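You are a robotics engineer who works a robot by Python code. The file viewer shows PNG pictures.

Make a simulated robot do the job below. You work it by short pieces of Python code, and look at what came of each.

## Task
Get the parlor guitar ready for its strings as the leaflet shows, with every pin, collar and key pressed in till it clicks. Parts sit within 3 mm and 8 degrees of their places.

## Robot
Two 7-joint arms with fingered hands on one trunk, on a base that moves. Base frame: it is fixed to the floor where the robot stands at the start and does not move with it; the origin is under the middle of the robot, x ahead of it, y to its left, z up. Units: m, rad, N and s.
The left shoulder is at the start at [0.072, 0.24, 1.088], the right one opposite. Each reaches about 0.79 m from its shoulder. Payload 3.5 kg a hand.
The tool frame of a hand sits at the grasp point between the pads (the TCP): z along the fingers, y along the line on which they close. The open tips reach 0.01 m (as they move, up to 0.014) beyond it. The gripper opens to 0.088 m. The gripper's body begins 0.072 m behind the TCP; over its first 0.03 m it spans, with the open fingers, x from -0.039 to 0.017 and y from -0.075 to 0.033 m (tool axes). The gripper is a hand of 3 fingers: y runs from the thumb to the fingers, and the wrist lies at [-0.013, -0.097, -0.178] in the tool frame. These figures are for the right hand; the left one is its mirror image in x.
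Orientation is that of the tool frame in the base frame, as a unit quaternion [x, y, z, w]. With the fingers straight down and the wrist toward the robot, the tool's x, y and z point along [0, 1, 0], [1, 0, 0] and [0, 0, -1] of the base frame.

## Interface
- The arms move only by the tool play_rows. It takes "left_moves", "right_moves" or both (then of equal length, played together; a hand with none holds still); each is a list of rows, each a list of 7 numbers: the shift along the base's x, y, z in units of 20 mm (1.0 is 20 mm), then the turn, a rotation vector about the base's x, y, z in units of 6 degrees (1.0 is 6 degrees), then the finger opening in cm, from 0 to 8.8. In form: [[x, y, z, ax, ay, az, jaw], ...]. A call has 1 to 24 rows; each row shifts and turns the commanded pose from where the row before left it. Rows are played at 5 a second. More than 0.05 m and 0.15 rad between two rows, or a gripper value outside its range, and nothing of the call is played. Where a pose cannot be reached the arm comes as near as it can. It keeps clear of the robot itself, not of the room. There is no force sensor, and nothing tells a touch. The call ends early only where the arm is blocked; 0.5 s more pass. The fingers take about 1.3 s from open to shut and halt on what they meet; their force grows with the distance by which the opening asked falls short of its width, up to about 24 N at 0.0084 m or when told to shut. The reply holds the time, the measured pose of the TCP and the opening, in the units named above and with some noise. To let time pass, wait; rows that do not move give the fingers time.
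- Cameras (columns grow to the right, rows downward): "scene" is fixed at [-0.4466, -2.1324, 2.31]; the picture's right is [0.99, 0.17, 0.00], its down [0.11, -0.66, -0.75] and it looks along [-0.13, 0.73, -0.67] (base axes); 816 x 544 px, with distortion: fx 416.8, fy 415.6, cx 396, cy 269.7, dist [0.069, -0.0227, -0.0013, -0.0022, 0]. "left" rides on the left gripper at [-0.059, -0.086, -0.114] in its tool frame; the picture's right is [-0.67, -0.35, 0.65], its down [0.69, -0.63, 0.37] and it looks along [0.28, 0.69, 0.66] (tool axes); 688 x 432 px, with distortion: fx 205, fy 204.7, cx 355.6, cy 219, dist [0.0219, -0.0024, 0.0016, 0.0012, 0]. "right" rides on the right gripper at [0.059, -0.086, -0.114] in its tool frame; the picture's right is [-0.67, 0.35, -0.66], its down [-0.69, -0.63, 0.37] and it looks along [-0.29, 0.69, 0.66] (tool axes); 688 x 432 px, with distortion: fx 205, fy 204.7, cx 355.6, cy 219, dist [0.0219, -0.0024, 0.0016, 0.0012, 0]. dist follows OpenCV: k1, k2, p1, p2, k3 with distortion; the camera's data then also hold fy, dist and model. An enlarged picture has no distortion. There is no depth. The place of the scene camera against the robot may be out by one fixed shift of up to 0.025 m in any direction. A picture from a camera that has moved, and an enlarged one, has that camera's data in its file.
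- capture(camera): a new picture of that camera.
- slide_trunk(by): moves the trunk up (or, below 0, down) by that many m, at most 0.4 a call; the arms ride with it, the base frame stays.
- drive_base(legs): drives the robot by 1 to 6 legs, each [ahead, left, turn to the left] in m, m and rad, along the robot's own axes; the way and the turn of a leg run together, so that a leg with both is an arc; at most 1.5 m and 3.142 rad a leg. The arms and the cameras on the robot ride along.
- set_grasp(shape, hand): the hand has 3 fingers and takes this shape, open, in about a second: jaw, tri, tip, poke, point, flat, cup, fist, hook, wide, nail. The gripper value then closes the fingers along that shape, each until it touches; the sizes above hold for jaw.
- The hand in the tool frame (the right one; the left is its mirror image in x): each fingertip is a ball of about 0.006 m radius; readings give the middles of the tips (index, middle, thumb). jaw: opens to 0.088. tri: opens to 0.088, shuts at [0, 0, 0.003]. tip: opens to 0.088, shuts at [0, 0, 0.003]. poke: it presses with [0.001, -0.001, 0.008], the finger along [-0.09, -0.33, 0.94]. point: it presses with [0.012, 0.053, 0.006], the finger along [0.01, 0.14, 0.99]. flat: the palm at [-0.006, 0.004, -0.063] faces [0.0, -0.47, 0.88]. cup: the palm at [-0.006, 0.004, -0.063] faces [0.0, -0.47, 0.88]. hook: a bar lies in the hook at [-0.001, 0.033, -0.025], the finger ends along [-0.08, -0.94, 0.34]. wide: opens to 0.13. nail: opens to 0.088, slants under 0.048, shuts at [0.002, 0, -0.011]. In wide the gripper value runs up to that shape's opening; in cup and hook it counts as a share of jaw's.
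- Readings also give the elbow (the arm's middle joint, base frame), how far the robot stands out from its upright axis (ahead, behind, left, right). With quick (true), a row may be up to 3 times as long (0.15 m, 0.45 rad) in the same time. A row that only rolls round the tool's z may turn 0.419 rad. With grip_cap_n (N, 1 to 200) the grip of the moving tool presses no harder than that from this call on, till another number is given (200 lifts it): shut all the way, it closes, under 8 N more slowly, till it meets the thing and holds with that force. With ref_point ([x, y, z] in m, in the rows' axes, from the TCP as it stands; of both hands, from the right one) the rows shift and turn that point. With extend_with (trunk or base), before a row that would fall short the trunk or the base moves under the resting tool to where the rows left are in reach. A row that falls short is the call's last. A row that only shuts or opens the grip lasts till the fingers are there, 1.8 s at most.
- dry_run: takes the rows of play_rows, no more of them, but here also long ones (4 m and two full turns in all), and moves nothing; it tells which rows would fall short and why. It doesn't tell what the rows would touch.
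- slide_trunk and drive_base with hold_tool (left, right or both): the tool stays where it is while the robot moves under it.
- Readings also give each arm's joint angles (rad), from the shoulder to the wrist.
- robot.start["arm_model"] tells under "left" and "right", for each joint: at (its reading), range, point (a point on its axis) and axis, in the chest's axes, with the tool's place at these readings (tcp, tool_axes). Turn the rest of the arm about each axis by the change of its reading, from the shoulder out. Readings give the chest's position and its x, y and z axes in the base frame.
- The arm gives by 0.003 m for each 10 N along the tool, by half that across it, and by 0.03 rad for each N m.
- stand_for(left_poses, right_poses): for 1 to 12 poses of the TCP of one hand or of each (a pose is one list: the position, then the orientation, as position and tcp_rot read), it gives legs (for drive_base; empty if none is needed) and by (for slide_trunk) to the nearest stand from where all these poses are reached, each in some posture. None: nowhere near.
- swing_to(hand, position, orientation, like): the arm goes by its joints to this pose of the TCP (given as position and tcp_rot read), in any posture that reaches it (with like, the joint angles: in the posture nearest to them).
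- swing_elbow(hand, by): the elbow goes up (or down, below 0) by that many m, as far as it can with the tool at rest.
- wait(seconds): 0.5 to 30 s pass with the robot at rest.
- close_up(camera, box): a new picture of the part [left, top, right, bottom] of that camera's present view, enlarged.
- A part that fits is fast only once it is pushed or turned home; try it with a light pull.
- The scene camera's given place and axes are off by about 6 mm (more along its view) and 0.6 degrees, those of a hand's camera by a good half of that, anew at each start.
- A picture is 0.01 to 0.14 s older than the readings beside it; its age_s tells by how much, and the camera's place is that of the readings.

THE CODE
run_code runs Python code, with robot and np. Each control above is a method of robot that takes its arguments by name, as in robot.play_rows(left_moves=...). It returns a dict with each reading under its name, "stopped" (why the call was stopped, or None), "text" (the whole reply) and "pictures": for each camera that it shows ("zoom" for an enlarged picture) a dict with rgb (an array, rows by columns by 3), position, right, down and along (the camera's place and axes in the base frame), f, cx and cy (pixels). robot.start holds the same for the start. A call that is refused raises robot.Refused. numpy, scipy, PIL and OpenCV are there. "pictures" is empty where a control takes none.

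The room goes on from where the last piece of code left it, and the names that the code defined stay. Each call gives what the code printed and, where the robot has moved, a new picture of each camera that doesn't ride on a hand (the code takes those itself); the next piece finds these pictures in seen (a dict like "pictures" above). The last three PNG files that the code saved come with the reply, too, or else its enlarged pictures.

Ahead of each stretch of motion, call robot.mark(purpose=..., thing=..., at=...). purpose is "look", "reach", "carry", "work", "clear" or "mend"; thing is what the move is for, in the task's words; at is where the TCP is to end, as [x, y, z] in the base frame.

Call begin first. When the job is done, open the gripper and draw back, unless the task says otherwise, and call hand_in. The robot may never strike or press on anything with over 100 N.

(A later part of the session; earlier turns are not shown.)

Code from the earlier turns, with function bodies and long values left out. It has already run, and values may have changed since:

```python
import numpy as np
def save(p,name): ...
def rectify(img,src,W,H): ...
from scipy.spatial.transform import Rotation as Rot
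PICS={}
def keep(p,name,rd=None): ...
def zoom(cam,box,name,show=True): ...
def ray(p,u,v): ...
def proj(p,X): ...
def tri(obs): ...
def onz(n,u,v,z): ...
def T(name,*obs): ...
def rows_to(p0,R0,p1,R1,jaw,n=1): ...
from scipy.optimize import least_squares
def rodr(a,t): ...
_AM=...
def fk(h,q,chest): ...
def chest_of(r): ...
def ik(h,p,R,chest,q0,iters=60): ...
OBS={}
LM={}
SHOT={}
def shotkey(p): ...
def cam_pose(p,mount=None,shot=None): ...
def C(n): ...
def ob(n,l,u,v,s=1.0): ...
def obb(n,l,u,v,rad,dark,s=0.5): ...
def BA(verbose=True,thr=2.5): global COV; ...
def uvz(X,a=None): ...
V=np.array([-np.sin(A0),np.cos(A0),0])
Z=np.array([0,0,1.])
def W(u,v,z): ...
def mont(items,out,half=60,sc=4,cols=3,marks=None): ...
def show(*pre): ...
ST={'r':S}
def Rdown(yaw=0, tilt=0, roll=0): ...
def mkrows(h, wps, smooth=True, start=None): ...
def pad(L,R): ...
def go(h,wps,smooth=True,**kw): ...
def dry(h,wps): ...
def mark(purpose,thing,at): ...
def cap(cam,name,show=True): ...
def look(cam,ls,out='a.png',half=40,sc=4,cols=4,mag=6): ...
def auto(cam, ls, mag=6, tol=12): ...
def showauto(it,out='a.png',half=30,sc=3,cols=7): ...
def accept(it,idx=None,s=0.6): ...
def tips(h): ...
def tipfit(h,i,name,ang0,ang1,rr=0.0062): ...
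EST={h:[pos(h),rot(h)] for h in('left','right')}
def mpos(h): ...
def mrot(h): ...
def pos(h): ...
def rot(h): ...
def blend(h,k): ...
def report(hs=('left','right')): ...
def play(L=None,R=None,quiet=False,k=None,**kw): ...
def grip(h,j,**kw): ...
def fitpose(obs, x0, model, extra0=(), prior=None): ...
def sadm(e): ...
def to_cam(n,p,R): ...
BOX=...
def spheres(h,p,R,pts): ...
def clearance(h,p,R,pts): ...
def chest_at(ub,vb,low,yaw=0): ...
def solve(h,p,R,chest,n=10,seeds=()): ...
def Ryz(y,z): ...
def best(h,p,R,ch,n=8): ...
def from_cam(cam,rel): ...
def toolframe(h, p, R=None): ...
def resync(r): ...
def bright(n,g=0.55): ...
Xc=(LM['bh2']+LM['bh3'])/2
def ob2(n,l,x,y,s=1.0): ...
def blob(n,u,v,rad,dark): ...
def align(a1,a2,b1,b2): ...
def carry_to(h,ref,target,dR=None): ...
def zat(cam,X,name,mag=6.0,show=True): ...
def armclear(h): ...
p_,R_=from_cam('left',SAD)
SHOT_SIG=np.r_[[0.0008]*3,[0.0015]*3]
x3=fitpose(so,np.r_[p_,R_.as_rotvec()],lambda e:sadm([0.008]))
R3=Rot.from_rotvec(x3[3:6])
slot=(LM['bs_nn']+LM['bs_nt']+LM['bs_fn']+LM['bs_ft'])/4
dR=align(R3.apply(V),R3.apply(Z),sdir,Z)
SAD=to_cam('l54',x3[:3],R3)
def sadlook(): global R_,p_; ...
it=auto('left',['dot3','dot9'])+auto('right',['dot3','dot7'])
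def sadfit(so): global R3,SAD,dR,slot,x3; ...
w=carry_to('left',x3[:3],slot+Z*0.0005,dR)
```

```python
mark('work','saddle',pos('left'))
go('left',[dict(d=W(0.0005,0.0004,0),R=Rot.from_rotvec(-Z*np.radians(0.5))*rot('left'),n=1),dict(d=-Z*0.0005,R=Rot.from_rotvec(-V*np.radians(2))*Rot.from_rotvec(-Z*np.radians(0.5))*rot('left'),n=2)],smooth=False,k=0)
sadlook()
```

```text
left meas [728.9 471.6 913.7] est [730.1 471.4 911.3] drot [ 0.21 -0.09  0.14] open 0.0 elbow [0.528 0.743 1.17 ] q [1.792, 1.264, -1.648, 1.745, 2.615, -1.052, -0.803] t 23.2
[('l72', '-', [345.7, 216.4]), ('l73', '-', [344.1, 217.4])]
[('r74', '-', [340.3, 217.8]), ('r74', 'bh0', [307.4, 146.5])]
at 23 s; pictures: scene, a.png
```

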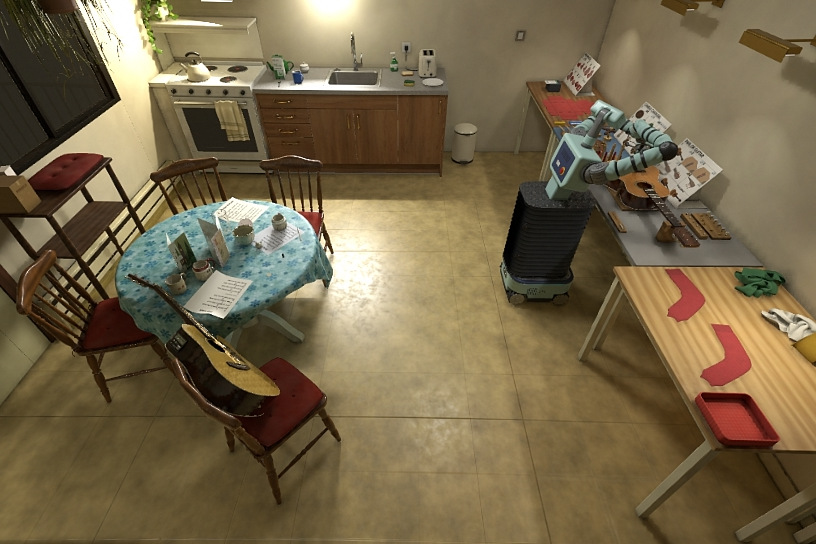

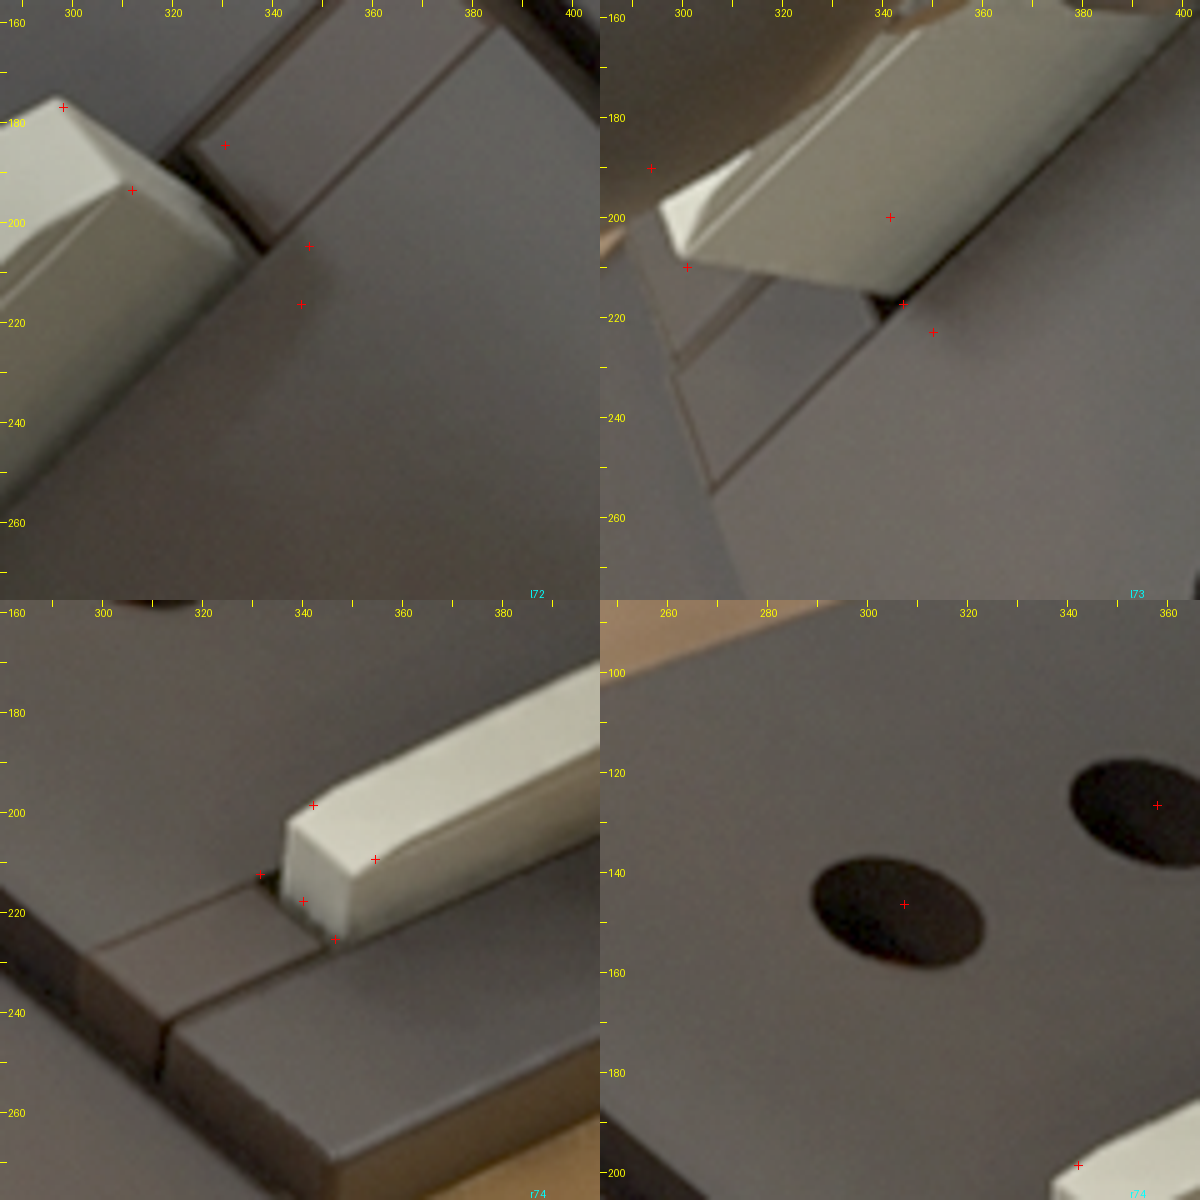

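```python
mark('clear','saddle',pos('left')+Z*0.03)
go('left',[dict(d=Z*0.001,jaw=1.6,n=1),dict(d=0*Z,n=2),dict(d=Z*0.025,v=0.013)],smooth=False)
zat('left',slot,'a',4.5); zat('right',slot,'b',6)
```

```text
left meas [729.5 471.1 938.2] est [730.1 471.4 937.3] drot [ 0.07 -0.31  0.13] open 0.0158 elbow [0.521 0.748 1.181] q [1.833, 1.286, -1.627, 1.751, 2.644, -1.108, -0.759] t 24.7
at 25 s; pictures: scene, a.png, b.png
```

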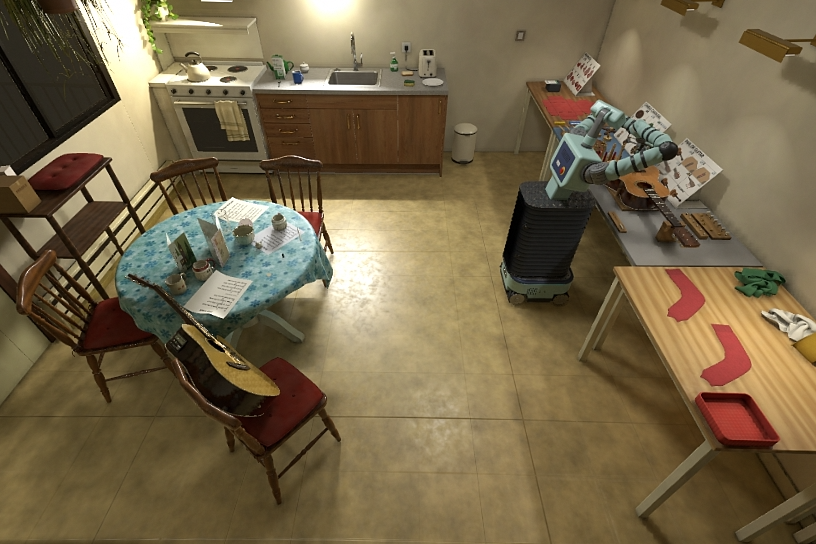

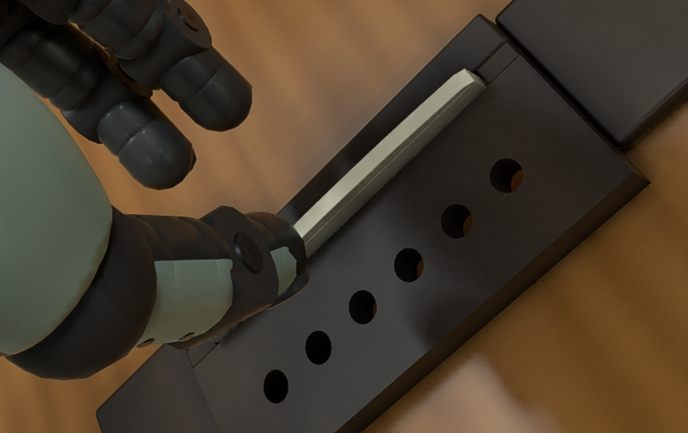

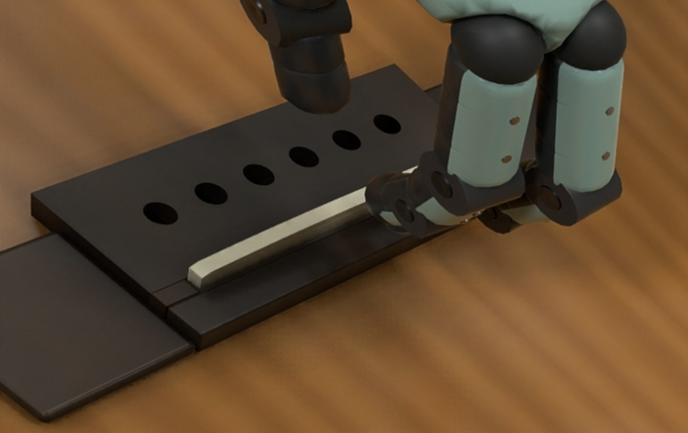

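```python
for uv in [(350,255),(345,290),(305,325),(270,328),(240,305),(200,260),(130,262),(60,248),(0,215),(330,205),(290,170),(270,125),(240,85),(170,55),(80,48)]:
    print(uvz(onz(C('r7f'),*uv,0.899))[:2].round(3),end=' ')
print()
BOX['body']=([0.595,0.19,0.78],[0.86,0.36,0.90]); BOX['body0']=([0.65,0.15,0.78],[0.80,0.2,0.90]); BOX['body2']=([0.555,0.36,0.78],[0.90,0.66,0.90]); BOX['bridge']=([0.66,0.46,0.78],[0.80,0.51,0.918])
BL=np.array([b[0] for b in BOX.values()]);BH=np.array([b[1] for b in BOX.values()]);BN=list(BOX)
def check(h,rows,other=None):
    r=ST['r'];ch=chest_of(r);q=np.array(r[h+'_joint angles']);p,R=pos(h),rot(h);worst=(9,'',0);emax=0
    for i,w in enumerate(rows):
        p=p+0.02*np.array(w[:3]);R=Rot.from_rotvec(np.radians(6)*np.array(w[3:6]))*R
        q,e=ik(h,p,R.as_matrix(),ch,q,30);emax=max(emax,e);pp,RR,pts,ax=fk(h,q,ch);cl,nm=clearance(h,pp,RR,pts)
        if cl<worst[0]:worst=(round(float(cl),3),nm,i)
    print(h,len(rows),'rows; least clearance',worst,'ik err',round(emax,4),'end elbow',uvz(pts[3]).round(2),'q',q.round(2))
def dryrows(L=None,R=None):
    if L and R: L,R=pad(L,R)
    def red(rows):
        k=int(np.ceil(len(rows)/24)); out=[]
        for i in range(0,len(rows),k):
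            g=rows[i:i+k];Rr=Rot.identity()
            for w in g:Rr=Rot.from_rotvec(np.radians(6)*np.array(w[3:6]))*Rr
            out.append([*map(float,np.sum([w[:3] for w in g],0)),*map(float,Rr.as_rotvec()/np.radians(6)),g[-1][6]])
        return out
    a={}
    if L:a['left_moves']=red(L)
    if R:a['right_moves']=red(R)
    t=robot.dry_run(**a)['text']; t='\n'.join(l for l in t.split('\n') if 'fingertips' not in l); print(t); return t.startswith('every row')
Lr=mkrows('left',[dict(p=W(0.70,0.50,0.97),R=Rdown(-80),jaw=1.6),dict(p=W(0.585,0.60,0.97),R=Rdown(-35))])
Rr=mkrows('right',[dict(p=W(0.90,0.125,0.96),R=Rdown(25),jaw=2.4),dict(p=LM['pin0']+Z*0.035,R=Rdown(30),v=0.03)])
check('left',Lr);check('right',Rr);dryrows(Lr,Rr)
```

```text
[0.791 0.171] [0.722 0.148] [0.633 0.188] [0.605 0.233] [0.607 0.285] [0.622 0.359] [0.584 0.403] [0.565 0.447] [0.564 0.492] [0.852 0.27 ] [0.841 0.376] [0.889 0.466] [0.906 0.553] [0.832 0.62 ] [0.736 0.635] 
left 9 rows; least clearance (0.065, 'thumb/bridge', 0) ik err 0.0 end elbow [0.28 0.82 1.18] q [ 1.99  2.18 -1.76  2.51  1.96 -0.94  0.35]
right 14 rows; least clearance (0.06, 'knuckle/leaf', 12) ik err 0.0657 end elbow [ 0.6  -0.06  1.1 ] q [ 1.65  0.87 -1.59  1.08 -1.57  0.75 -3.  ]
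right hand would fall short: row 10, 11, 12, 13, 14 (row 10: joint 7 at its end (1 is at the shoulder); short by 0.014 m and 0.017 rad; another posture of the arm reaches the last pose; with extend_with the robot looks for a place from which the rows are in reach)
at 25 s; pictures: scene
```

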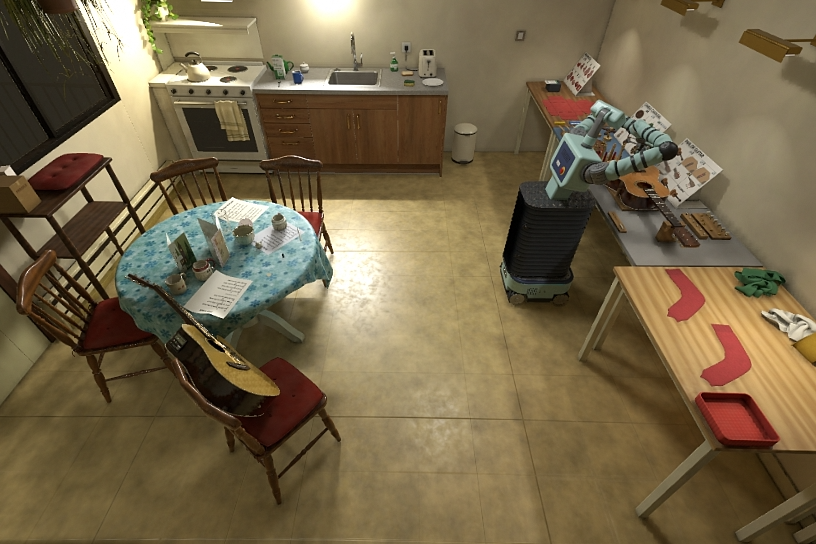

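```python
def sim(h,q,poses,ch,step=0.02):
    p,R,pts,ax=fk(h,q,ch);R=Rot.from_matrix(R);out=[];q=np.array(q)
    for p1,R1 in poses:
        rv=(R1*R.inv()).as_rotvec();n=int(max(np.linalg.norm(p1-p)/step,np.linalg.norm(rv)/(step*4)))+1;worst=(9,'');em=0;mg=9;q6=9
        for k in range(1,n+1):
            q,e=ik(h,p+(p1-p)*k/n,(Rot.from_rotvec(rv*k/n)*R).as_matrix(),ch,q,25);em=max(em,e);pp,RR,pts,ax=fk(h,q,ch)
            c=clearance(h,pp,RR,pts);worst=min(worst,c);m=_AM[h]['rng'];mg=min(mg,np.minimum(q-m[:,0],m[:,1]-q).min());q6=min(q6,abs(q[5]))
        p,R=p1,R1;out.append((em,worst,mg,q6,q.copy(),uvz(pts[3])))
    return out
def psim(o):
    for em,w,mg,q6,q,el in o: print(f'  err {em*1000:5.1f} clr {w[0]*1000:4.0f} {w[1]:14s} margin {mg:.2f} minq6 {q6:.2f} q {q.round(2)} elbow {el.round(2)}')
ch=chest_of(ST['r'])
P0=LM['pin0']+Z*0.08
sol=solve('right',P0,Rdown(30).as_matrix(),ch,30)
for s in sol: print(round(s[1],3),s[2],s[3].round(2),uvz(fk('right',s[3],ch)[2][3]).round(2))
q0,e=ik('right',P0,Rdown(30).as_matrix(),ch,[1.8,0.8,-1.6,1.1,2.0,-0.8,0.3]);print(q0,e)
cyc=[(LM['pin0'],Rdown(30)),(LM['pin0']+Z*0.13,Rdown(30)),(LM['bh0']+Z*0.04,Rdown(70)),(LM['pin5']+Z*0.13,Rdown(0)),(LM['pin5'],Rdown(0)),(LM['pin5']+Z*0.13,Rdown(0)),(LM['bh5']+Z*0.04,Rdown(70)),(LM['bh5']+Z*0.02,Rdown(70)),(W(0.56,0.05,0.96),Rdown(90)),(W(0.515,0.009,0.803),Rdown(90)),(W(0.56,0.009,0.95),Rdown(70)),(W(0.724,-0.141,0.94),Rdown(0))]
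psim(sim('right',q0,cyc,ch))
def jline(h,q1,ch=None):
    r=ST['r'];ch=ch or chest_of(r);qa=np.array(r[h+'_joint angles'])
    for t in np.linspace(0,1,11):
        p,R,pts,ax=fk(h,qa+(q1-qa)*t,ch);print(uvz(p).round(3),uvz(R[:,2]).round(2),clearance(h,p,R,pts))
jline('right',q0)
```

```text
0.048 upper/body [ 1.45 -0.1   1.02  1.11  2.24  1.85  1.69] [0.59 0.15 0.99]
0.06 knuckle/leaf [ 1.48  0.86 -1.08  1.11  1.73 -1.11  0.33] [ 0.59 -0.07  1.07]
0.06 knuckle/leaf [ 2.01 -0.08  2.19  1.11 -0.76 -1.34 -0.94] [0.6  0.19 1.13]
0.06 knuckle/leaf [ 1.3   0.71 -0.61  1.1   1.5  -1.4   0.35] [ 0.59 -0.05  1.02]
0.06 knuckle/leaf [ 1.73  0.91 -1.59  1.12  2.01 -0.83  0.24] [ 0.59 -0.06  1.13]
0.048 upper/body [ 1.44 -0.09  1.    1.11  2.25  1.85  1.69] [0.59 0.15 0.99]
0.046 fore/neck [ 1.24  0.15  0.41  1.1   0.81 -1.88  0.07] [0.59 0.08 0.96]
0.05 upper/body [ 1.47 -0.11  1.05  1.11  2.21  1.84  1.67] [0.59 0.15 1.  ]
0.06 knuckle/leaf [ 1.96 -0.11  2.08  1.11 -0.65 -1.41 -0.88] [0.6  0.19 1.11]
0.06 knuckle/leaf [ 1.91 -0.13  1.98  1.12 -0.56 -1.46 -0.83] [0.6  0.19 1.1 ]
0.06 knuckle/leaf [ 1.34  0.76 -0.74  1.11 -2.31  1.32  2.75] [ 0.59 -0.06  1.03]
0.06 knuckle/leaf [ 1.44  0.84 -0.99  1.11 -2.09  1.17  2.85] [ 0.59 -0.07  1.06]
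0.06 fore/neck [ 1.21  0.51 -0.23  1.1  -2.84  1.63  2.47] [ 0.59 -0.01  0.98]
0.06 knuckle/leaf [ 2.14  0.69 -2.57  1.1  -0.1   0.47  2.33] [0.6  0.01 1.21]
0.045 fore/neck [1.22 0.21 0.3  1.1  2.86 1.85 2.09] [0.59 0.06 0.96]
[ 1.7335  0.9149 -1.6071  1.1191  2.0231 -0.8187  0.2313] 0.00017993033801306087
  err   0.0 clr   30 cam/body0      margin 0.86 minq6 0.67 q [ 1.6   0.83 -1.62  1.04  1.95 -0.67  0.16] elbow [ 0.6  -0.05  1.09]
  err   0.0 clr   46 cam/body0      margin 0.77 minq6 0.70 q [ 1.81  0.94 -1.59  1.12  2.09 -0.93  0.25] elbow [ 0.59 -0.06  1.15]
  err   0.0 clr   64 thumb/bridge   margin 0.77 minq6 0.82 q [ 2.04  0.36 -1.56  1.42  1.91 -0.84  0.53] elbow [0.61 0.12 1.18]
  err   0.0 clr   65 thumb/bridge   margin 0.76 minq6 0.78 q [ 1.82  1.19 -1.77  1.07  2.03 -0.87  0.51] elbow [ 0.55 -0.12  1.17]
  err   0.0 clr   33 thumb/trays    margin 0.76 minq6 0.59 q [ 1.6   1.07 -1.8   0.99  1.92 -0.59  0.46] elbow [ 0.57 -0.11  1.11]
  err   0.0 clr   51 thumb/trays    margin 0.76 minq6 0.62 q [ 1.82  1.19 -1.77  1.07  2.03 -0.87  0.51] elbow [ 0.55 -0.12  1.17]
  err   0.0 clr   63 thumb/bridge   margin 0.69 minq6 0.79 q [ 1.97  0.29 -1.51  1.13  2.07 -0.92  0.24] elbow [0.61 0.14 1.15]
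  err   0.1 clr   43 thumb/bridge   margin 0.68 minq6 0.88 q [ 1.94  0.28 -1.53  1.13  2.04 -0.88  0.24] elbow [0.62 0.14 1.14]
  err   0.0 clr   46 thumb/bridge   margin 0.15 minq6 0.80 q [ 1.65  1.94 -1.45  2.36  2.65 -1.13 -0.74] elbow [ 0.35 -0.22  1.19]
  err   0.0 clr   57 thumb/table    margin 0.12 minq6 0.66 q [ 1.32  1.89 -1.77  2.34  2.36 -0.66 -1.27] elbow [ 0.36 -0.23  1.17]
  err   0.0 clr   75 thumb/table    margin 0.10 minq6 0.69 q [ 1.55  2.13 -1.46  2.4   2.54 -0.95 -0.64] elbow [ 0.29 -0.22  1.2 ]
  err   0.0 clr   57 thumb/head     margin 0.14 minq6 0.73 q [ 1.37  1.92 -1.33  1.95  1.71 -0.84  0.74] elbow [ 0.36 -0.22  1.18]
[0.626 0.28  1.105] [ 0.  0. -1.] (np.float64(0.2423399129229961), 'thumb/body')
[0.598 0.312 1.083] [-0.36  0.24 -0.9 ] (np.float64(0.2116750166675282), 'knuckle/body')
[0.58  0.354 1.094] [-0.58  0.54 -0.61] (np.float64(0.19591092519342757), 'knuckle/body')
[0.594 0.395 1.132] [-0.55  0.82 -0.18] (np.float64(0.2035313565251068), 'knuckle/body')
[0.653 0.419 1.178] [-0.22  0.95  0.2 ] (np.float64(0.22562093001113592), 'knuckle/body2')
[0.748 0.411 1.204] [0.28 0.88 0.38] (np.float64(0.22635378287266084), 'cam/leaf2')
[0.854 0.367 1.191] [0.75 0.61 0.27] (np.float64(0.17544246186462023), 'cam/leaf2')
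[0.938 0.296 1.136] [ 0.96  0.25 -0.08] (np.float64(0.12844866764434928), 'thumb/leaf2')
[0.978 0.218 1.053] [ 0.85 -0.03 -0.53] (np.float64(0.07491913279183858), 'knuckle/leaf2')
[0.97  0.154 0.965] [ 0.47 -0.12 -0.87] (np.float64(0.050688891020909316), 'knuckle/leaf2')
[0.927 0.116 0.897] [ 0.  0. -1.] (np.float64(0.060363048295783095), 'knuckle/leaf')
at 25 s; pictures: none, as the robot has not moved
```

```python
Lr=mkrows('left',[dict(p=W(0.70,0.50,0.97),R=Rdown(-80),jaw=1.6),dict(p=W(0.615,0.61,0.975),R=Rdown(-42))])
check('left',Lr)
if dryrows(Lr):
    mark('clear','saddle',W(0.615,0.61,0.975)); play(L=Lr); print(armclear('left'))
    zat('left',Xc,'a',6); zat('right',slot,'b',6)
    P0=W(0.90,0.11,0.95)
    q0,e=ik('right',P0,Rdown(30).as_matrix(),ch,[1.85,0.95,-1.6,1.2,2.0,-0.9,0.3]);print(q0,e); jline('right',q0)
```

```text
left 8 rows; least clearance (0.057, 'thumb/candle', 7) ik err 0.0 end elbow [0.3  0.83 1.18] q [ 1.98  2.08 -1.76  2.35  2.13 -0.93  0.09]
every row is in reach
left meas [614.7 610.1 974.3] est [615. 610. 975.] drot [ 0.18 -0.18 -0.13] open 0.0163 elbow [0.3   0.824 1.186] q [1.925, 2.084, -1.7, 2.361, 2.131, -0.927, 0.094] t 26.8
(np.float64(0.060148441618239554), 'thumb/candle')
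[ 1.8311  1.0498 -1.6146  1.3104  2.015  -0.8917  0.3547] 2.4321415631171966e-05
[0.626 0.279 1.102] [ 0. -0. -1.] (np.float64(0.2393811491392103), 'thumb/body')
[0.596 0.308 1.082] [-0.34  0.24 -0.91] (np.float64(0.2113804239219811), 'knuckle/body')
[0.574 0.348 1.095] [-0.56  0.55 -0.62] (np.float64(0.19793382762748502), 'knuckle/body')
[0.583 0.387 1.136] [-0.53  0.82 -0.2 ] (np.float64(0.20810863666816048), 'knuckle/body')
[0.636 0.409 1.186] [-0.21  0.96  0.18] (np.float64(0.23414764756336737), 'knuckle/body')
[0.724 0.4   1.219] [0.28 0.88 0.37] (np.float64(0.2565168490266504), 'cam/leaf2')
[0.825 0.357 1.215] [0.74 0.62 0.27] (np.float64(0.21088405453286413), 'cam/leaf2')
[0.907 0.287 1.17 ] [ 0.96  0.26 -0.08] (np.float64(0.1724610398822643), 'thumb/leaf2')
[0.947 0.211 1.096] [ 0.85 -0.02 -0.52] (np.float64(0.11593094493473573), 'thumb/leaf2')
[0.94  0.148 1.016] [ 0.48 -0.11 -0.87] (np.float64(0.08202922647666978), 'knuckle/leaf2')
[0.898 0.109 0.954] [ 0.01 -0.   -1.  ] (np.float64(0.09961069939666288), 'knuckle/leaf')
at 27 s; pictures: scene, a.png, b.png
```

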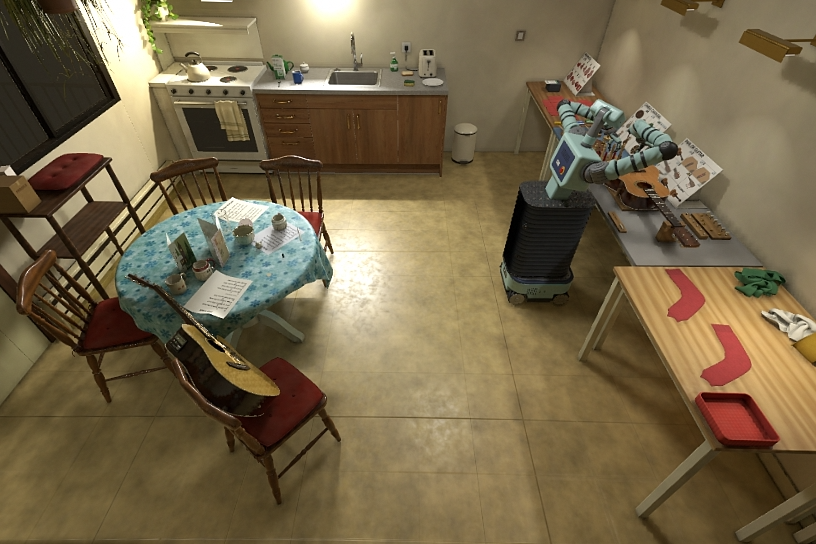

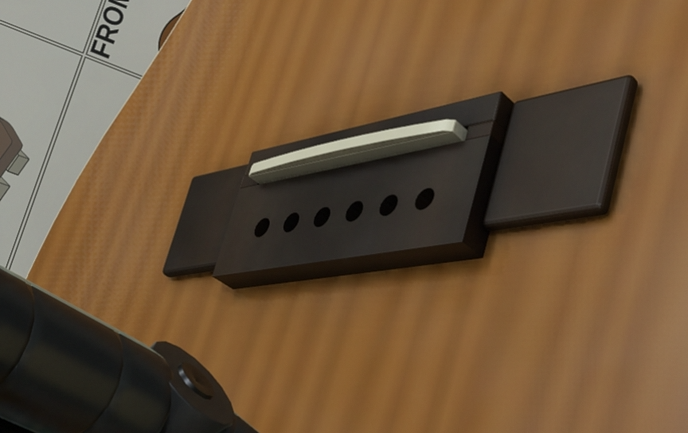

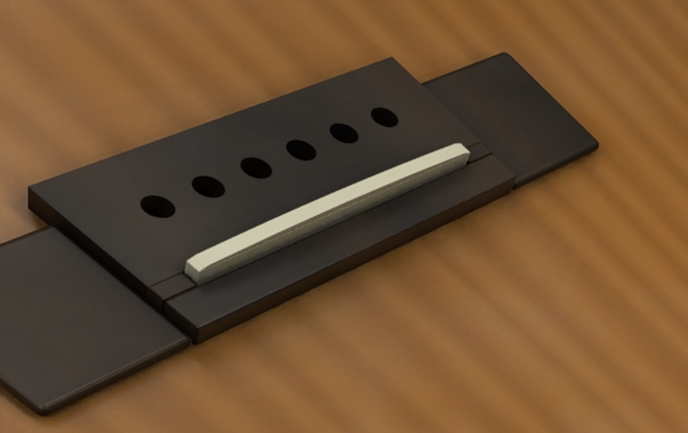

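```python
it=auto('left',[f'bh{i}' for i in range(6)]+['dot3','dot9'])+auto('right',[f'bh{i}' for i in range(6)]+['dot3','dot7','pin0']); showauto(it,'c.png')
mont([('a',458,130),('a',256,172),('b',193,270),('b',464,155)],'d.png',half=20,sc=8,cols=4)
```

```text
[(0, 'bh0', [-3.8, -2.3]), (1, 'bh1', [-3.7, -2.3]), (2, 'bh2', [-3.6, -2.1]), (3, 'bh3', [-3.5, -2.0]), (4, 'bh4', [-3.4, -2.7]), (5, 'bh5', [-5.3, -2.2]), (6, 'bh0', [-3.2, -5.6]), (7, 'bh1', [-3.0, -5.5]), (8, 'bh2', [-2.5, -5.4]), (9, 'bh3', [-2.6, -5.3]), (10, 'bh4', [-2.7, -5.3]), (11, 'bh5', [-7.1, -9.6]), (12, 'dot3', [-1.4, -3.3]), (13, 'dot7', [-1.2, -3.2]), (14, 'pin0', [-1.6, -3.1])]
at 27 s; pictures: c.png, d.png
```

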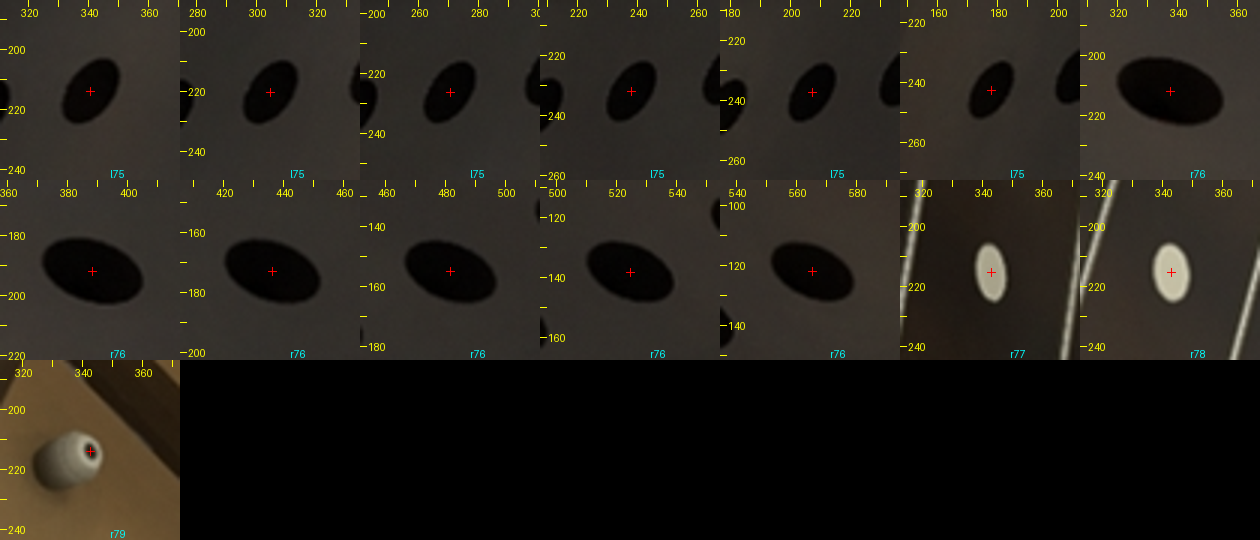

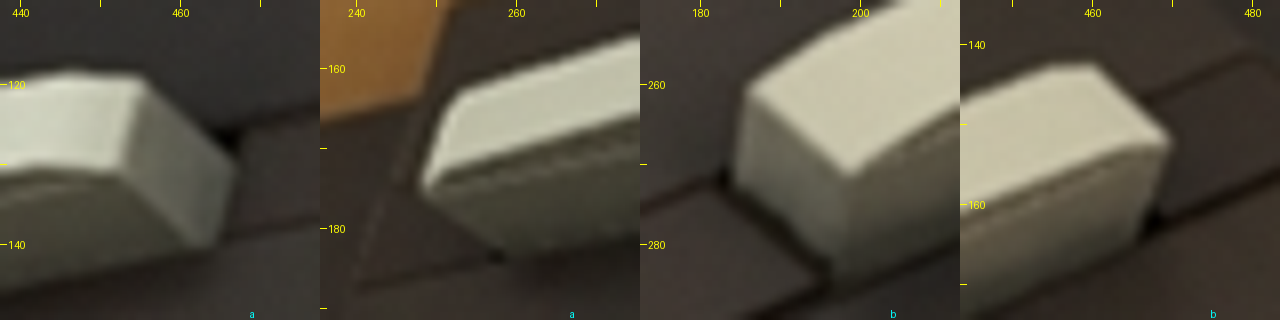

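```python
accept(it); BA(); show('bh','pin','bs')
for a,b in [((455.3,119),(198.7,271)),((452,131),(186,260.5)),((252.5,163),(469.7,152)),((248,174.5),(460,142.5))]:
    X,e=tri([(C('a'),*a),(C('b'),*b)]); print(uvz(X)*1000,e)
mark('reach','pin',LM['pin0'])
r=robot.swing_to(hand='right',position=[float(x) for x in P0],orientation=[float(x) for x in Rdown(30).as_quat()],like=[float(x) for x in q0]); print(r['stopped']); ST['r']=r
EST['right']=[(P0+mpos('right'))/2,mrot('right')]; report(['right'])
Rr=mkrows('right',[dict(p=LM['pin0']+Z*0.06,R=Rdown(30),jaw=2.4,v=0.035),dict(p=LM['pin0']+Z*0.03,v=0.02)]); check('right',Rr)
if dryrows(R=Rr): play(R=Rr)
cap('right','a'); zat('right',LM['pin0']+Z*0.01,'b',4)
```

```text
n 216 rms px 0.49
left [ 0.99 -2.08  1.21] [-0.433 -0.013  0.393] sd [1.03 0.72 1.02] [0.081 0.062 0.077]
right [-0.88 -1.56 -1.48] [-0.008  0.54  -0.282] sd [1.09 0.81 1.09] [0.073 0.089 0.068]
scene [10.53  7.42  9.05] [-0.41  -0.592  0.119] sd [5.38 6.08 5.76] [0.12  0.112 0.093]
  out l_sad st2 [-2.3 -2.1]
pin0 [928.  116.4 817.2] [0.8 0.7 1.6]
pin1 [927.4  76.3 817.6] [1.  0.8 1.7]
pin2 [927.6  36.3 817.6] [1.  0.8 1.7]
pin3 [927.   -3.6 817.8] [1.  0.7 1.6]
pin4 [927.4 -43.6 817.8] [1.  0.8 1.6]
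pin5 [927.2 -83.5 817.6] [1.  0.8 1.7]
bh0 [700.4 489.6 905.4] [0.5 0.5 1.5]
bh1 [711.9 489.6 905.4] [0.5 0.5 1.5]
bh2 [723.3 489.5 905.4] [0.5 0.5 1.5]
bh3 [734.8 489.4 905.4] [0.5 0.5 1.5]
bh4 [746.3 489.3 905.3] [0.6 0.5 1.5]
bh5 [757.8 489.2 905.3] [0.6 0.5 1.5]
bs_nn [692.4 471.8 905.3] [0.5 0.5 1.5]
bs_nt [692.5 475.5 905.3] [0.5 0.5 1.5]
bs_fn [765.5 471.3 905.1] [0.6 0.5 1.5]
bs_ft [765.6 474.9 905.2] [0.6 0.5 1.5]
[693.1375 472.4491 909.537 ] [0.0, 0.0]
[693.2306 475.5045 909.3994] [0.1, 0.1]
[764.212  471.3832 909.9636] [0.2, 0.2]
[764.7363 474.6396 909.6693] [0.0, 0.0]
None
right meas [900.4 110.7 950.3] est [900.2 110.4 950.2] drot [0. 0. 0.] open 0.0878 elbow [ 0.572 -0.089  1.168] q [1.819, 1.056, -1.595, 1.323, 1.995, -0.899, 0.37] t 31.5
right 6 rows; least clearance (0.055, 'knuckle/leaf', 3) ik err 0.0001 end elbow [ 0.6  -0.06  1.1 ] q [ 1.63  0.86 -1.58  1.07  1.95 -0.74  0.2 ]
every row is in reach
right meas [929.5 115.7 845.6] est [928.  116.4 847.2] drot [-0.12  0.22  0.07] open 0.0234 elbow [ 0.597 -0.062  1.1  ] q [1.618, 0.871, -1.552, 1.084, 1.929, -0.761, 0.213] t 33.2
at 33 s; pictures: scene, a.png, b.png
```

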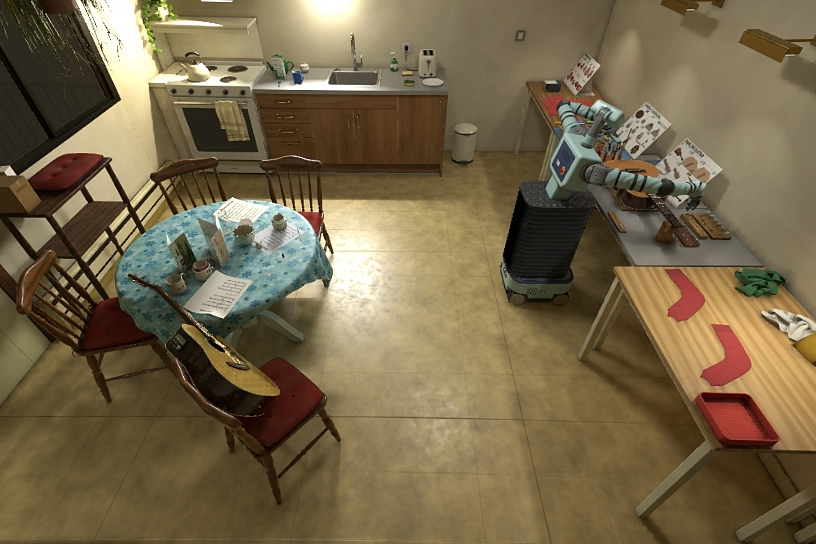

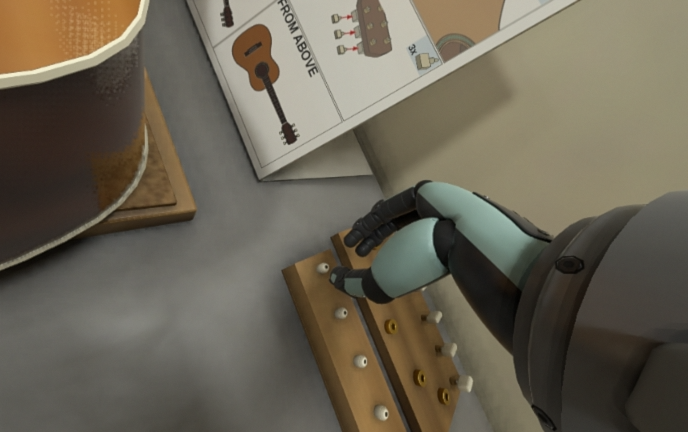

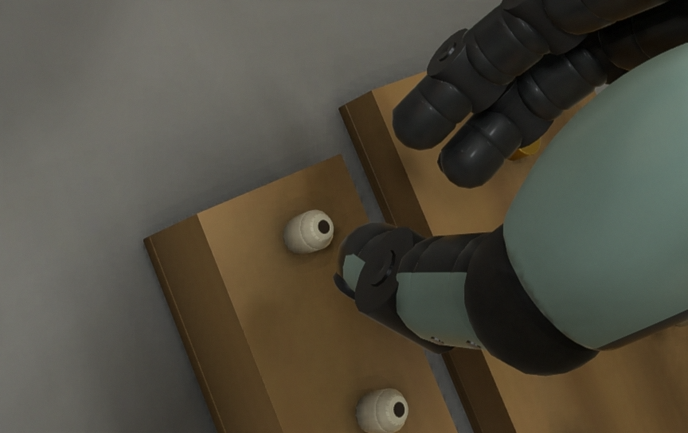

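```python
it=auto('right',[f'pin{i}' for i in range(4)]+['col3','col4','col5'])+auto('scene',[f'pin{i}' for i in range(1,6)]+['col3','col4','col5','dot3','dot5'],mag=7); showauto(it,'c.png')
zoom('right',[300,0,460,85],'a'); zoom('right',[300,290,415,362],'d',False); zat('right',LM['pin1'],'e',6,False)
mont([('e',*proj(C('e'),LM['pin1']-Z*0.004)[0])],'b.png',half=60,sc=7)
```

```text
[(0, 'pin0', [12.2, -1.9]), (1, 'pin1', [11.7, -5.4]), (2, 'pin2', [10.1, -5.4]), (3, 'pin3', [10.5, -9.5]), (4, 'col3', [7.7, -2.6]), (5, 'col4', [9.3, -1.7]), (6, 'col5', [7.9, -2.1]), (7, 'pin1', [-0.7, -2.6]), (8, 'pin2', [0.2, 0.3]), (9, 'pin3', [0.6, 0.6]), (10, 'pin4', [0.1, 0.5]), (11, 'pin5', [0.7, 0.5]), (12, 'col3', [0.5, 0.1]), (13, 'col4', [0.6, -0.2]), (14, 'col5', [0.7, -0.0]), (15, 'dot3', [0.3, -0.0]), (16, 'dot5', [0.2, 0.1])]
at 33 s; pictures: c.png, a.png, b.png
```

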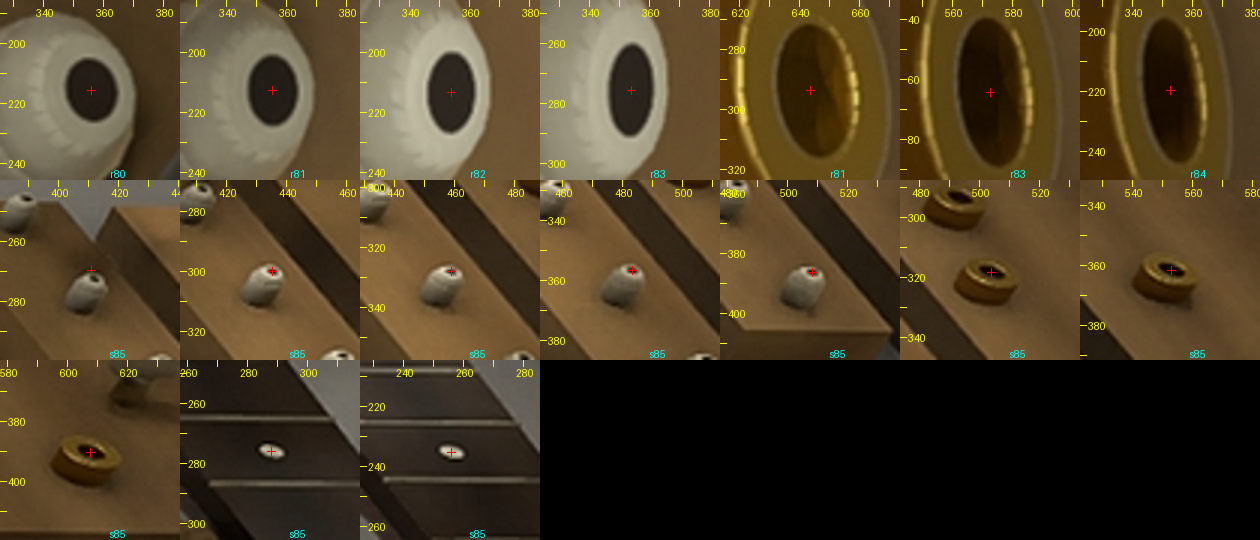

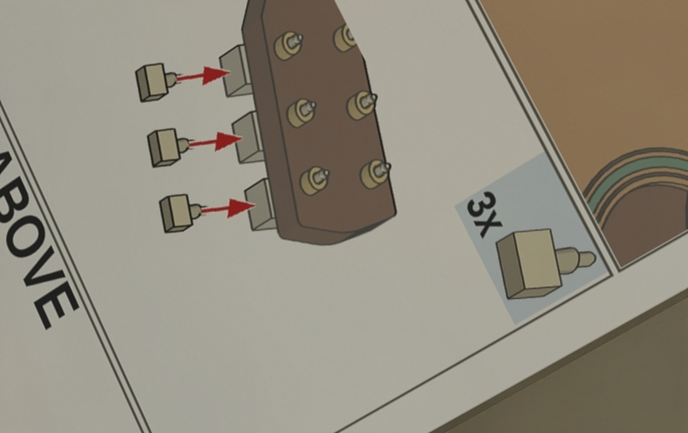

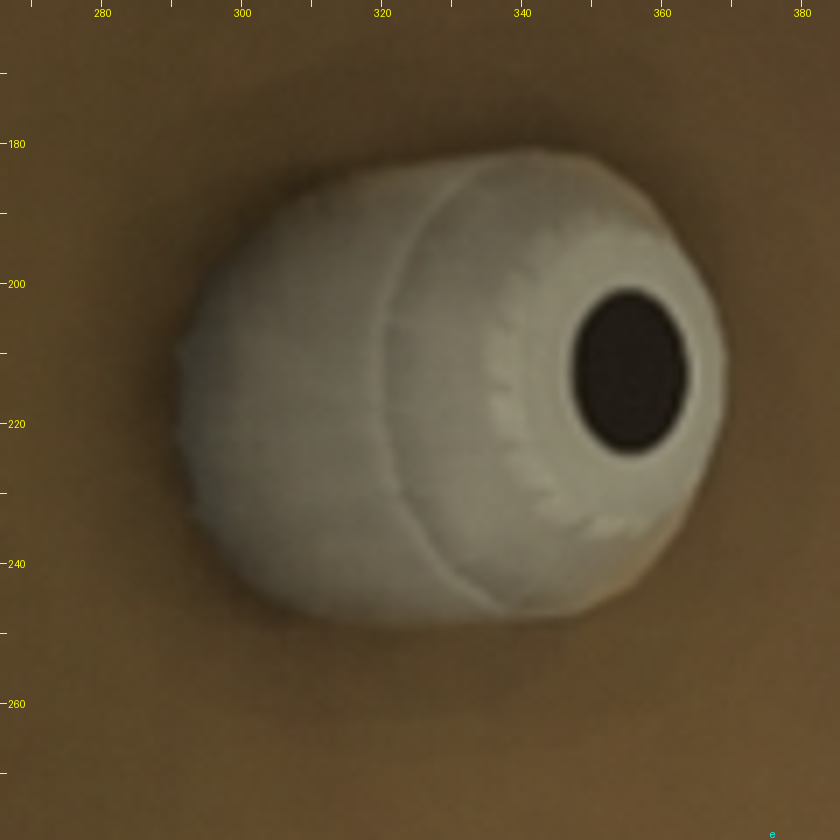

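```python
accept(it,[0,1,2,3,4,5,6,8,9,10,11,12,13,14,15,16],0.7)
del OBS[('l_sad','st2')]
BA(); show('pin','col')
for k,s in list(SHOT.items())[-4:]: print(k[:4],(s[:3]*1000).round(2),np.degrees(s[3:]).round(3))
def circ(c,r,ax=Z,n=36):
    a=np.cross(ax,[0.3,0.9,0.1]);a/=np.linalg.norm(a);b=np.cross(ax,a);t=np.linspace(0,2*np.pi,n,endpoint=False)
    return c+r*(np.outer(np.cos(t),a)+np.outer(np.sin(t),b))
c=C('e')
for d in(0,3,4,5,9,10,11,12):
    uv=proj(c,circ(LM['pin1']-Z*d/1000,0.0045,n=360)); print(d,uv.min(0).round(1),uv.max(0).round(1))
res_=[tipfit('right',0,'rt0',20,170),tipfit('right',1,'rt1',20,140)]
mont([a for a,b in res_],'a.png',half=80,sc=3,cols=3)
print(ST['r']['right_fingertips'])
```

```text
n 231 rms px 0.45
left [ 0.93 -1.97  1.1 ] [-0.427 -0.02   0.394] sd [1.02 0.72 1.01] [0.074 0.059 0.075]
right [-1.26 -1.53 -1.76] [ 0.015  0.582 -0.27 ] sd [1.05 0.77 1.07] [0.065 0.078 0.066]
scene [8.12 6.82 9.66] [-0.429 -0.54   0.114] sd [4.78 5.62 5.29] [0.112 0.102 0.081]
pin0 [928.6 116.3 817.3] [0.7 0.6 1.6]
pin1 [928.3  76.3 817.5] [0.7 0.7 1.6]
pin2 [928.1  36.3 817.6] [0.7 0.7 1.6]
pin3 [927.9  -3.8 817.7] [0.8 0.7 1.6]
pin4 [927.9 -43.8 817.8] [0.9 0.7 1.6]
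pin5 [927.9 -83.8 817.5] [0.9 0.7 1.6]
col0 [1019.   113.6  804.1] [1.1 0.8 1.7]
col1 [1060.8  101.4  804. ] [1.9 0.9 1.9]
col2 [997.1  64.8 804.2] [1.1 0.8 1.7]
col3 [987.8  28.5 804.3] [0.9 0.7 1.6]
col4 [997.  -32.5 804.3] [0.9 0.8 1.6]
col5 [1021.1  -71.5  804.4] [0.9 0.8 1.6]
('right', np.float64(0.4829), np.float64(0.4204), np.float64(1.2158)) [-0.13 -0.67  0.31] [ 0.051  0.008 -0.01 ]
('left', np.float64(0.408), np.float64(0.6957), np.float64(1.0891)) [ 0.4   0.35 -0.05] [-0.031  0.022 -0.005]
('right', np.float64(0.4835), np.float64(0.4221), np.float64(1.2156)) [0.15 0.5  0.28] [-0.038  0.05  -0.015]
('right', np.float64(0.7961), np.float64(0.2524), np.float64(0.9606)) [-0.66  0.07 -0.44] [ 0.018 -0.062 -0.013]
0 [329.3 177. ] [380.8 249.5]
3 [315.6 178.7] [367.  250.4]
4 [311.2 179.3] [362.5 250.7]
5 [306.7 179.8] [358. 251.]
9 [289.4 182.1] [340.4 252.2]
10 [285.1 182.6] [336.1 252.5]
11 [280.9 183.1] [331.8 252.8]
12 [276.7 183.7] [327.5 253.1]
right 0 r 5.95 off mm [ 1.47 -1.63]
right 1 r 6.07 off mm [ 0.81 -0.54]
[[0.0051, 0.0144, 0.003], [-0.0086, 0.0173, 0.0026], [0.001, -0.0156, 0.0024]]
at 33 s; pictures: a.png
```

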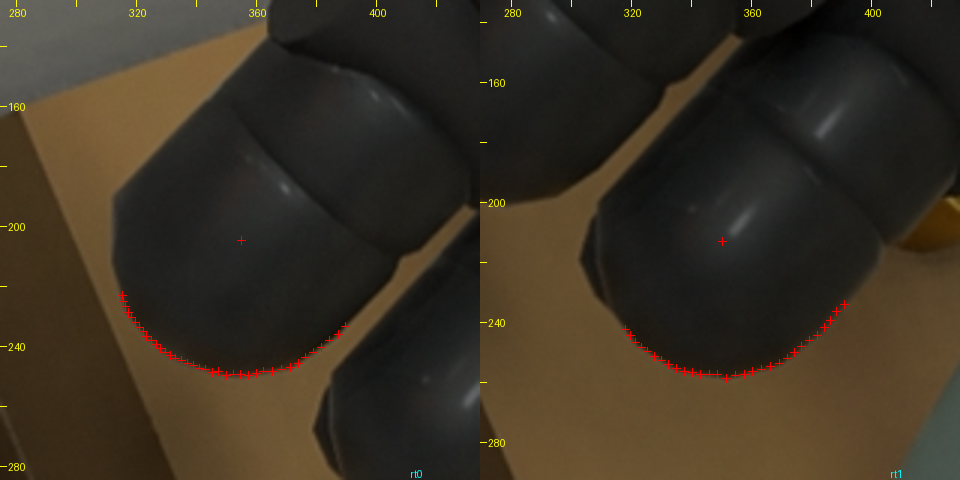

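```python
def truepose(h):
    pc=cap(h,'tmp',False); t,Rc=cam_pose(pc); t0,R0=cam_pose(pc,shot=np.zeros(6)); D=Rc@R0.T
    return t+D@(mpos(h)-t0),Rot.from_matrix(D)*mrot(h)
def regfit(obs,thr=2.5):
    # obs: (pic,landmark,(u,v)); one shot
    p=PICS[obs[0][0]];k=shotkey(p);keep=list(range(len(obs)))
    def e(s,o):
        t,R=cam_pose(PICS[o[0]],shot=s);c=R.T@(LM[o[1]]-t);q=PICS[o[0]]
        return np.array([q['cx']+q['f']*c[0]/c[2]-o[2][0],q['cy']+q['f']*c[1]/c[2]-o[2][1]])
    while True:
        s=least_squares(lambda s:np.r_[np.concatenate([e(s,obs[i]) for i in keep])/0.7,s/SHOT_SIG],np.zeros(6),x_scale=1e-3,loss='soft_l1',f_scale=2.0).x
        rs=[np.linalg.norm(e(s,obs[i])) for i in keep]
        if max(rs)>thr and len(keep)>1: keep.pop(int(np.argmax(rs)))
        else: break
    SHOT[k]=s; print('reg',p['cam'],[obs[i][1] for i in keep],'max px',round(max(rs),1),'dropped',[obs[i][1] for i in range(len(obs)) if i not in keep],(s[:3]*1000).round(1),np.degrees(s[3:]).round(2))
    return keep
def reg(cam,ls,out=None,store=False):
    it=auto(cam,ls)
    if not it: print('reg: nothing found'); return it
    keep=regfit([(n,l,b) for n,l,b,uv in it])
    if store: accept(it,keep,0.7)
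    if out: showauto(it,out)
    return it
def settrue(h):
    p,R=truepose(h); EST[h]=[p,R]
settrue('right'); report(['right'])
PINOFF=np.array([-0.0015,0.001,0])
def pingrasp(l,yaw,dz=0.0):
    R=Rdown(yaw); return LM[l]-R.apply(PINOFF)+Z*(-0.009+0.0078+dz),R
g,Rg=pingrasp('pin0',30)
mark('reach','pin',g)
go('right',[dict(p=g+Z*0.012,R=Rg,jaw=1.8,v=0.012),dict(p=g,v=0.006)],k=0)
it=reg('right',[f'pin{i}' for i in range(4)]+['col4','col5'],'c.png'); print(uvz(truepose('right')[0])*1000, ST['r']['right_fingertips'])
zat('right',LM['pin0'],'a',6); zat('scene',LM['pin0'],'e',7,False); mont([('e',*proj(C('e'),LM['pin0'])[0])],'b.png',half=40,sc=9)
```

```text
right meas [929.5 115.7 845.6] est [928.7 116.  845.3] drot [-0.01 -0.05 -0.04] open 0.0234 elbow [ 0.597 -0.062  1.1  ] q [1.618, 0.871, -1.552, 1.084, 1.929, -0.761, 0.213] t 33.2
right meas [926.  117.6 817.5] est [927.  117.1 816.1] drot [-0.16 -0.03  0.07] open 0.0195 elbow [ 0.597 -0.054  1.086] q [1.581, 0.836, -1.583, 1.052, 1.915, -0.693, 0.183] t 34.9
reg right ['pin0', 'pin1', 'pin2', 'col4', 'col5'] max px 0.3 dropped [] [ 0.  -0.3 -0.2] [-0.08  0.03  0.07]
[(0, 'pin0', [-0.6, 0.7]), (1, 'pin1', [-0.2, 0.0]), (2, 'pin2', [-0.5, -0.8]), (3, 'col4', [-0.7, -2.5]), (4, 'col5', [-1.2, -3.3])]
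[925.9087 117.6703 817.7305] [[0.0051, 0.0144, 0.003], [-0.008, 0.0154, 0.0032], [0.0008, -0.0153, 0.0015]]
at 35 s; pictures: scene, c.png, a.png, b.png
```

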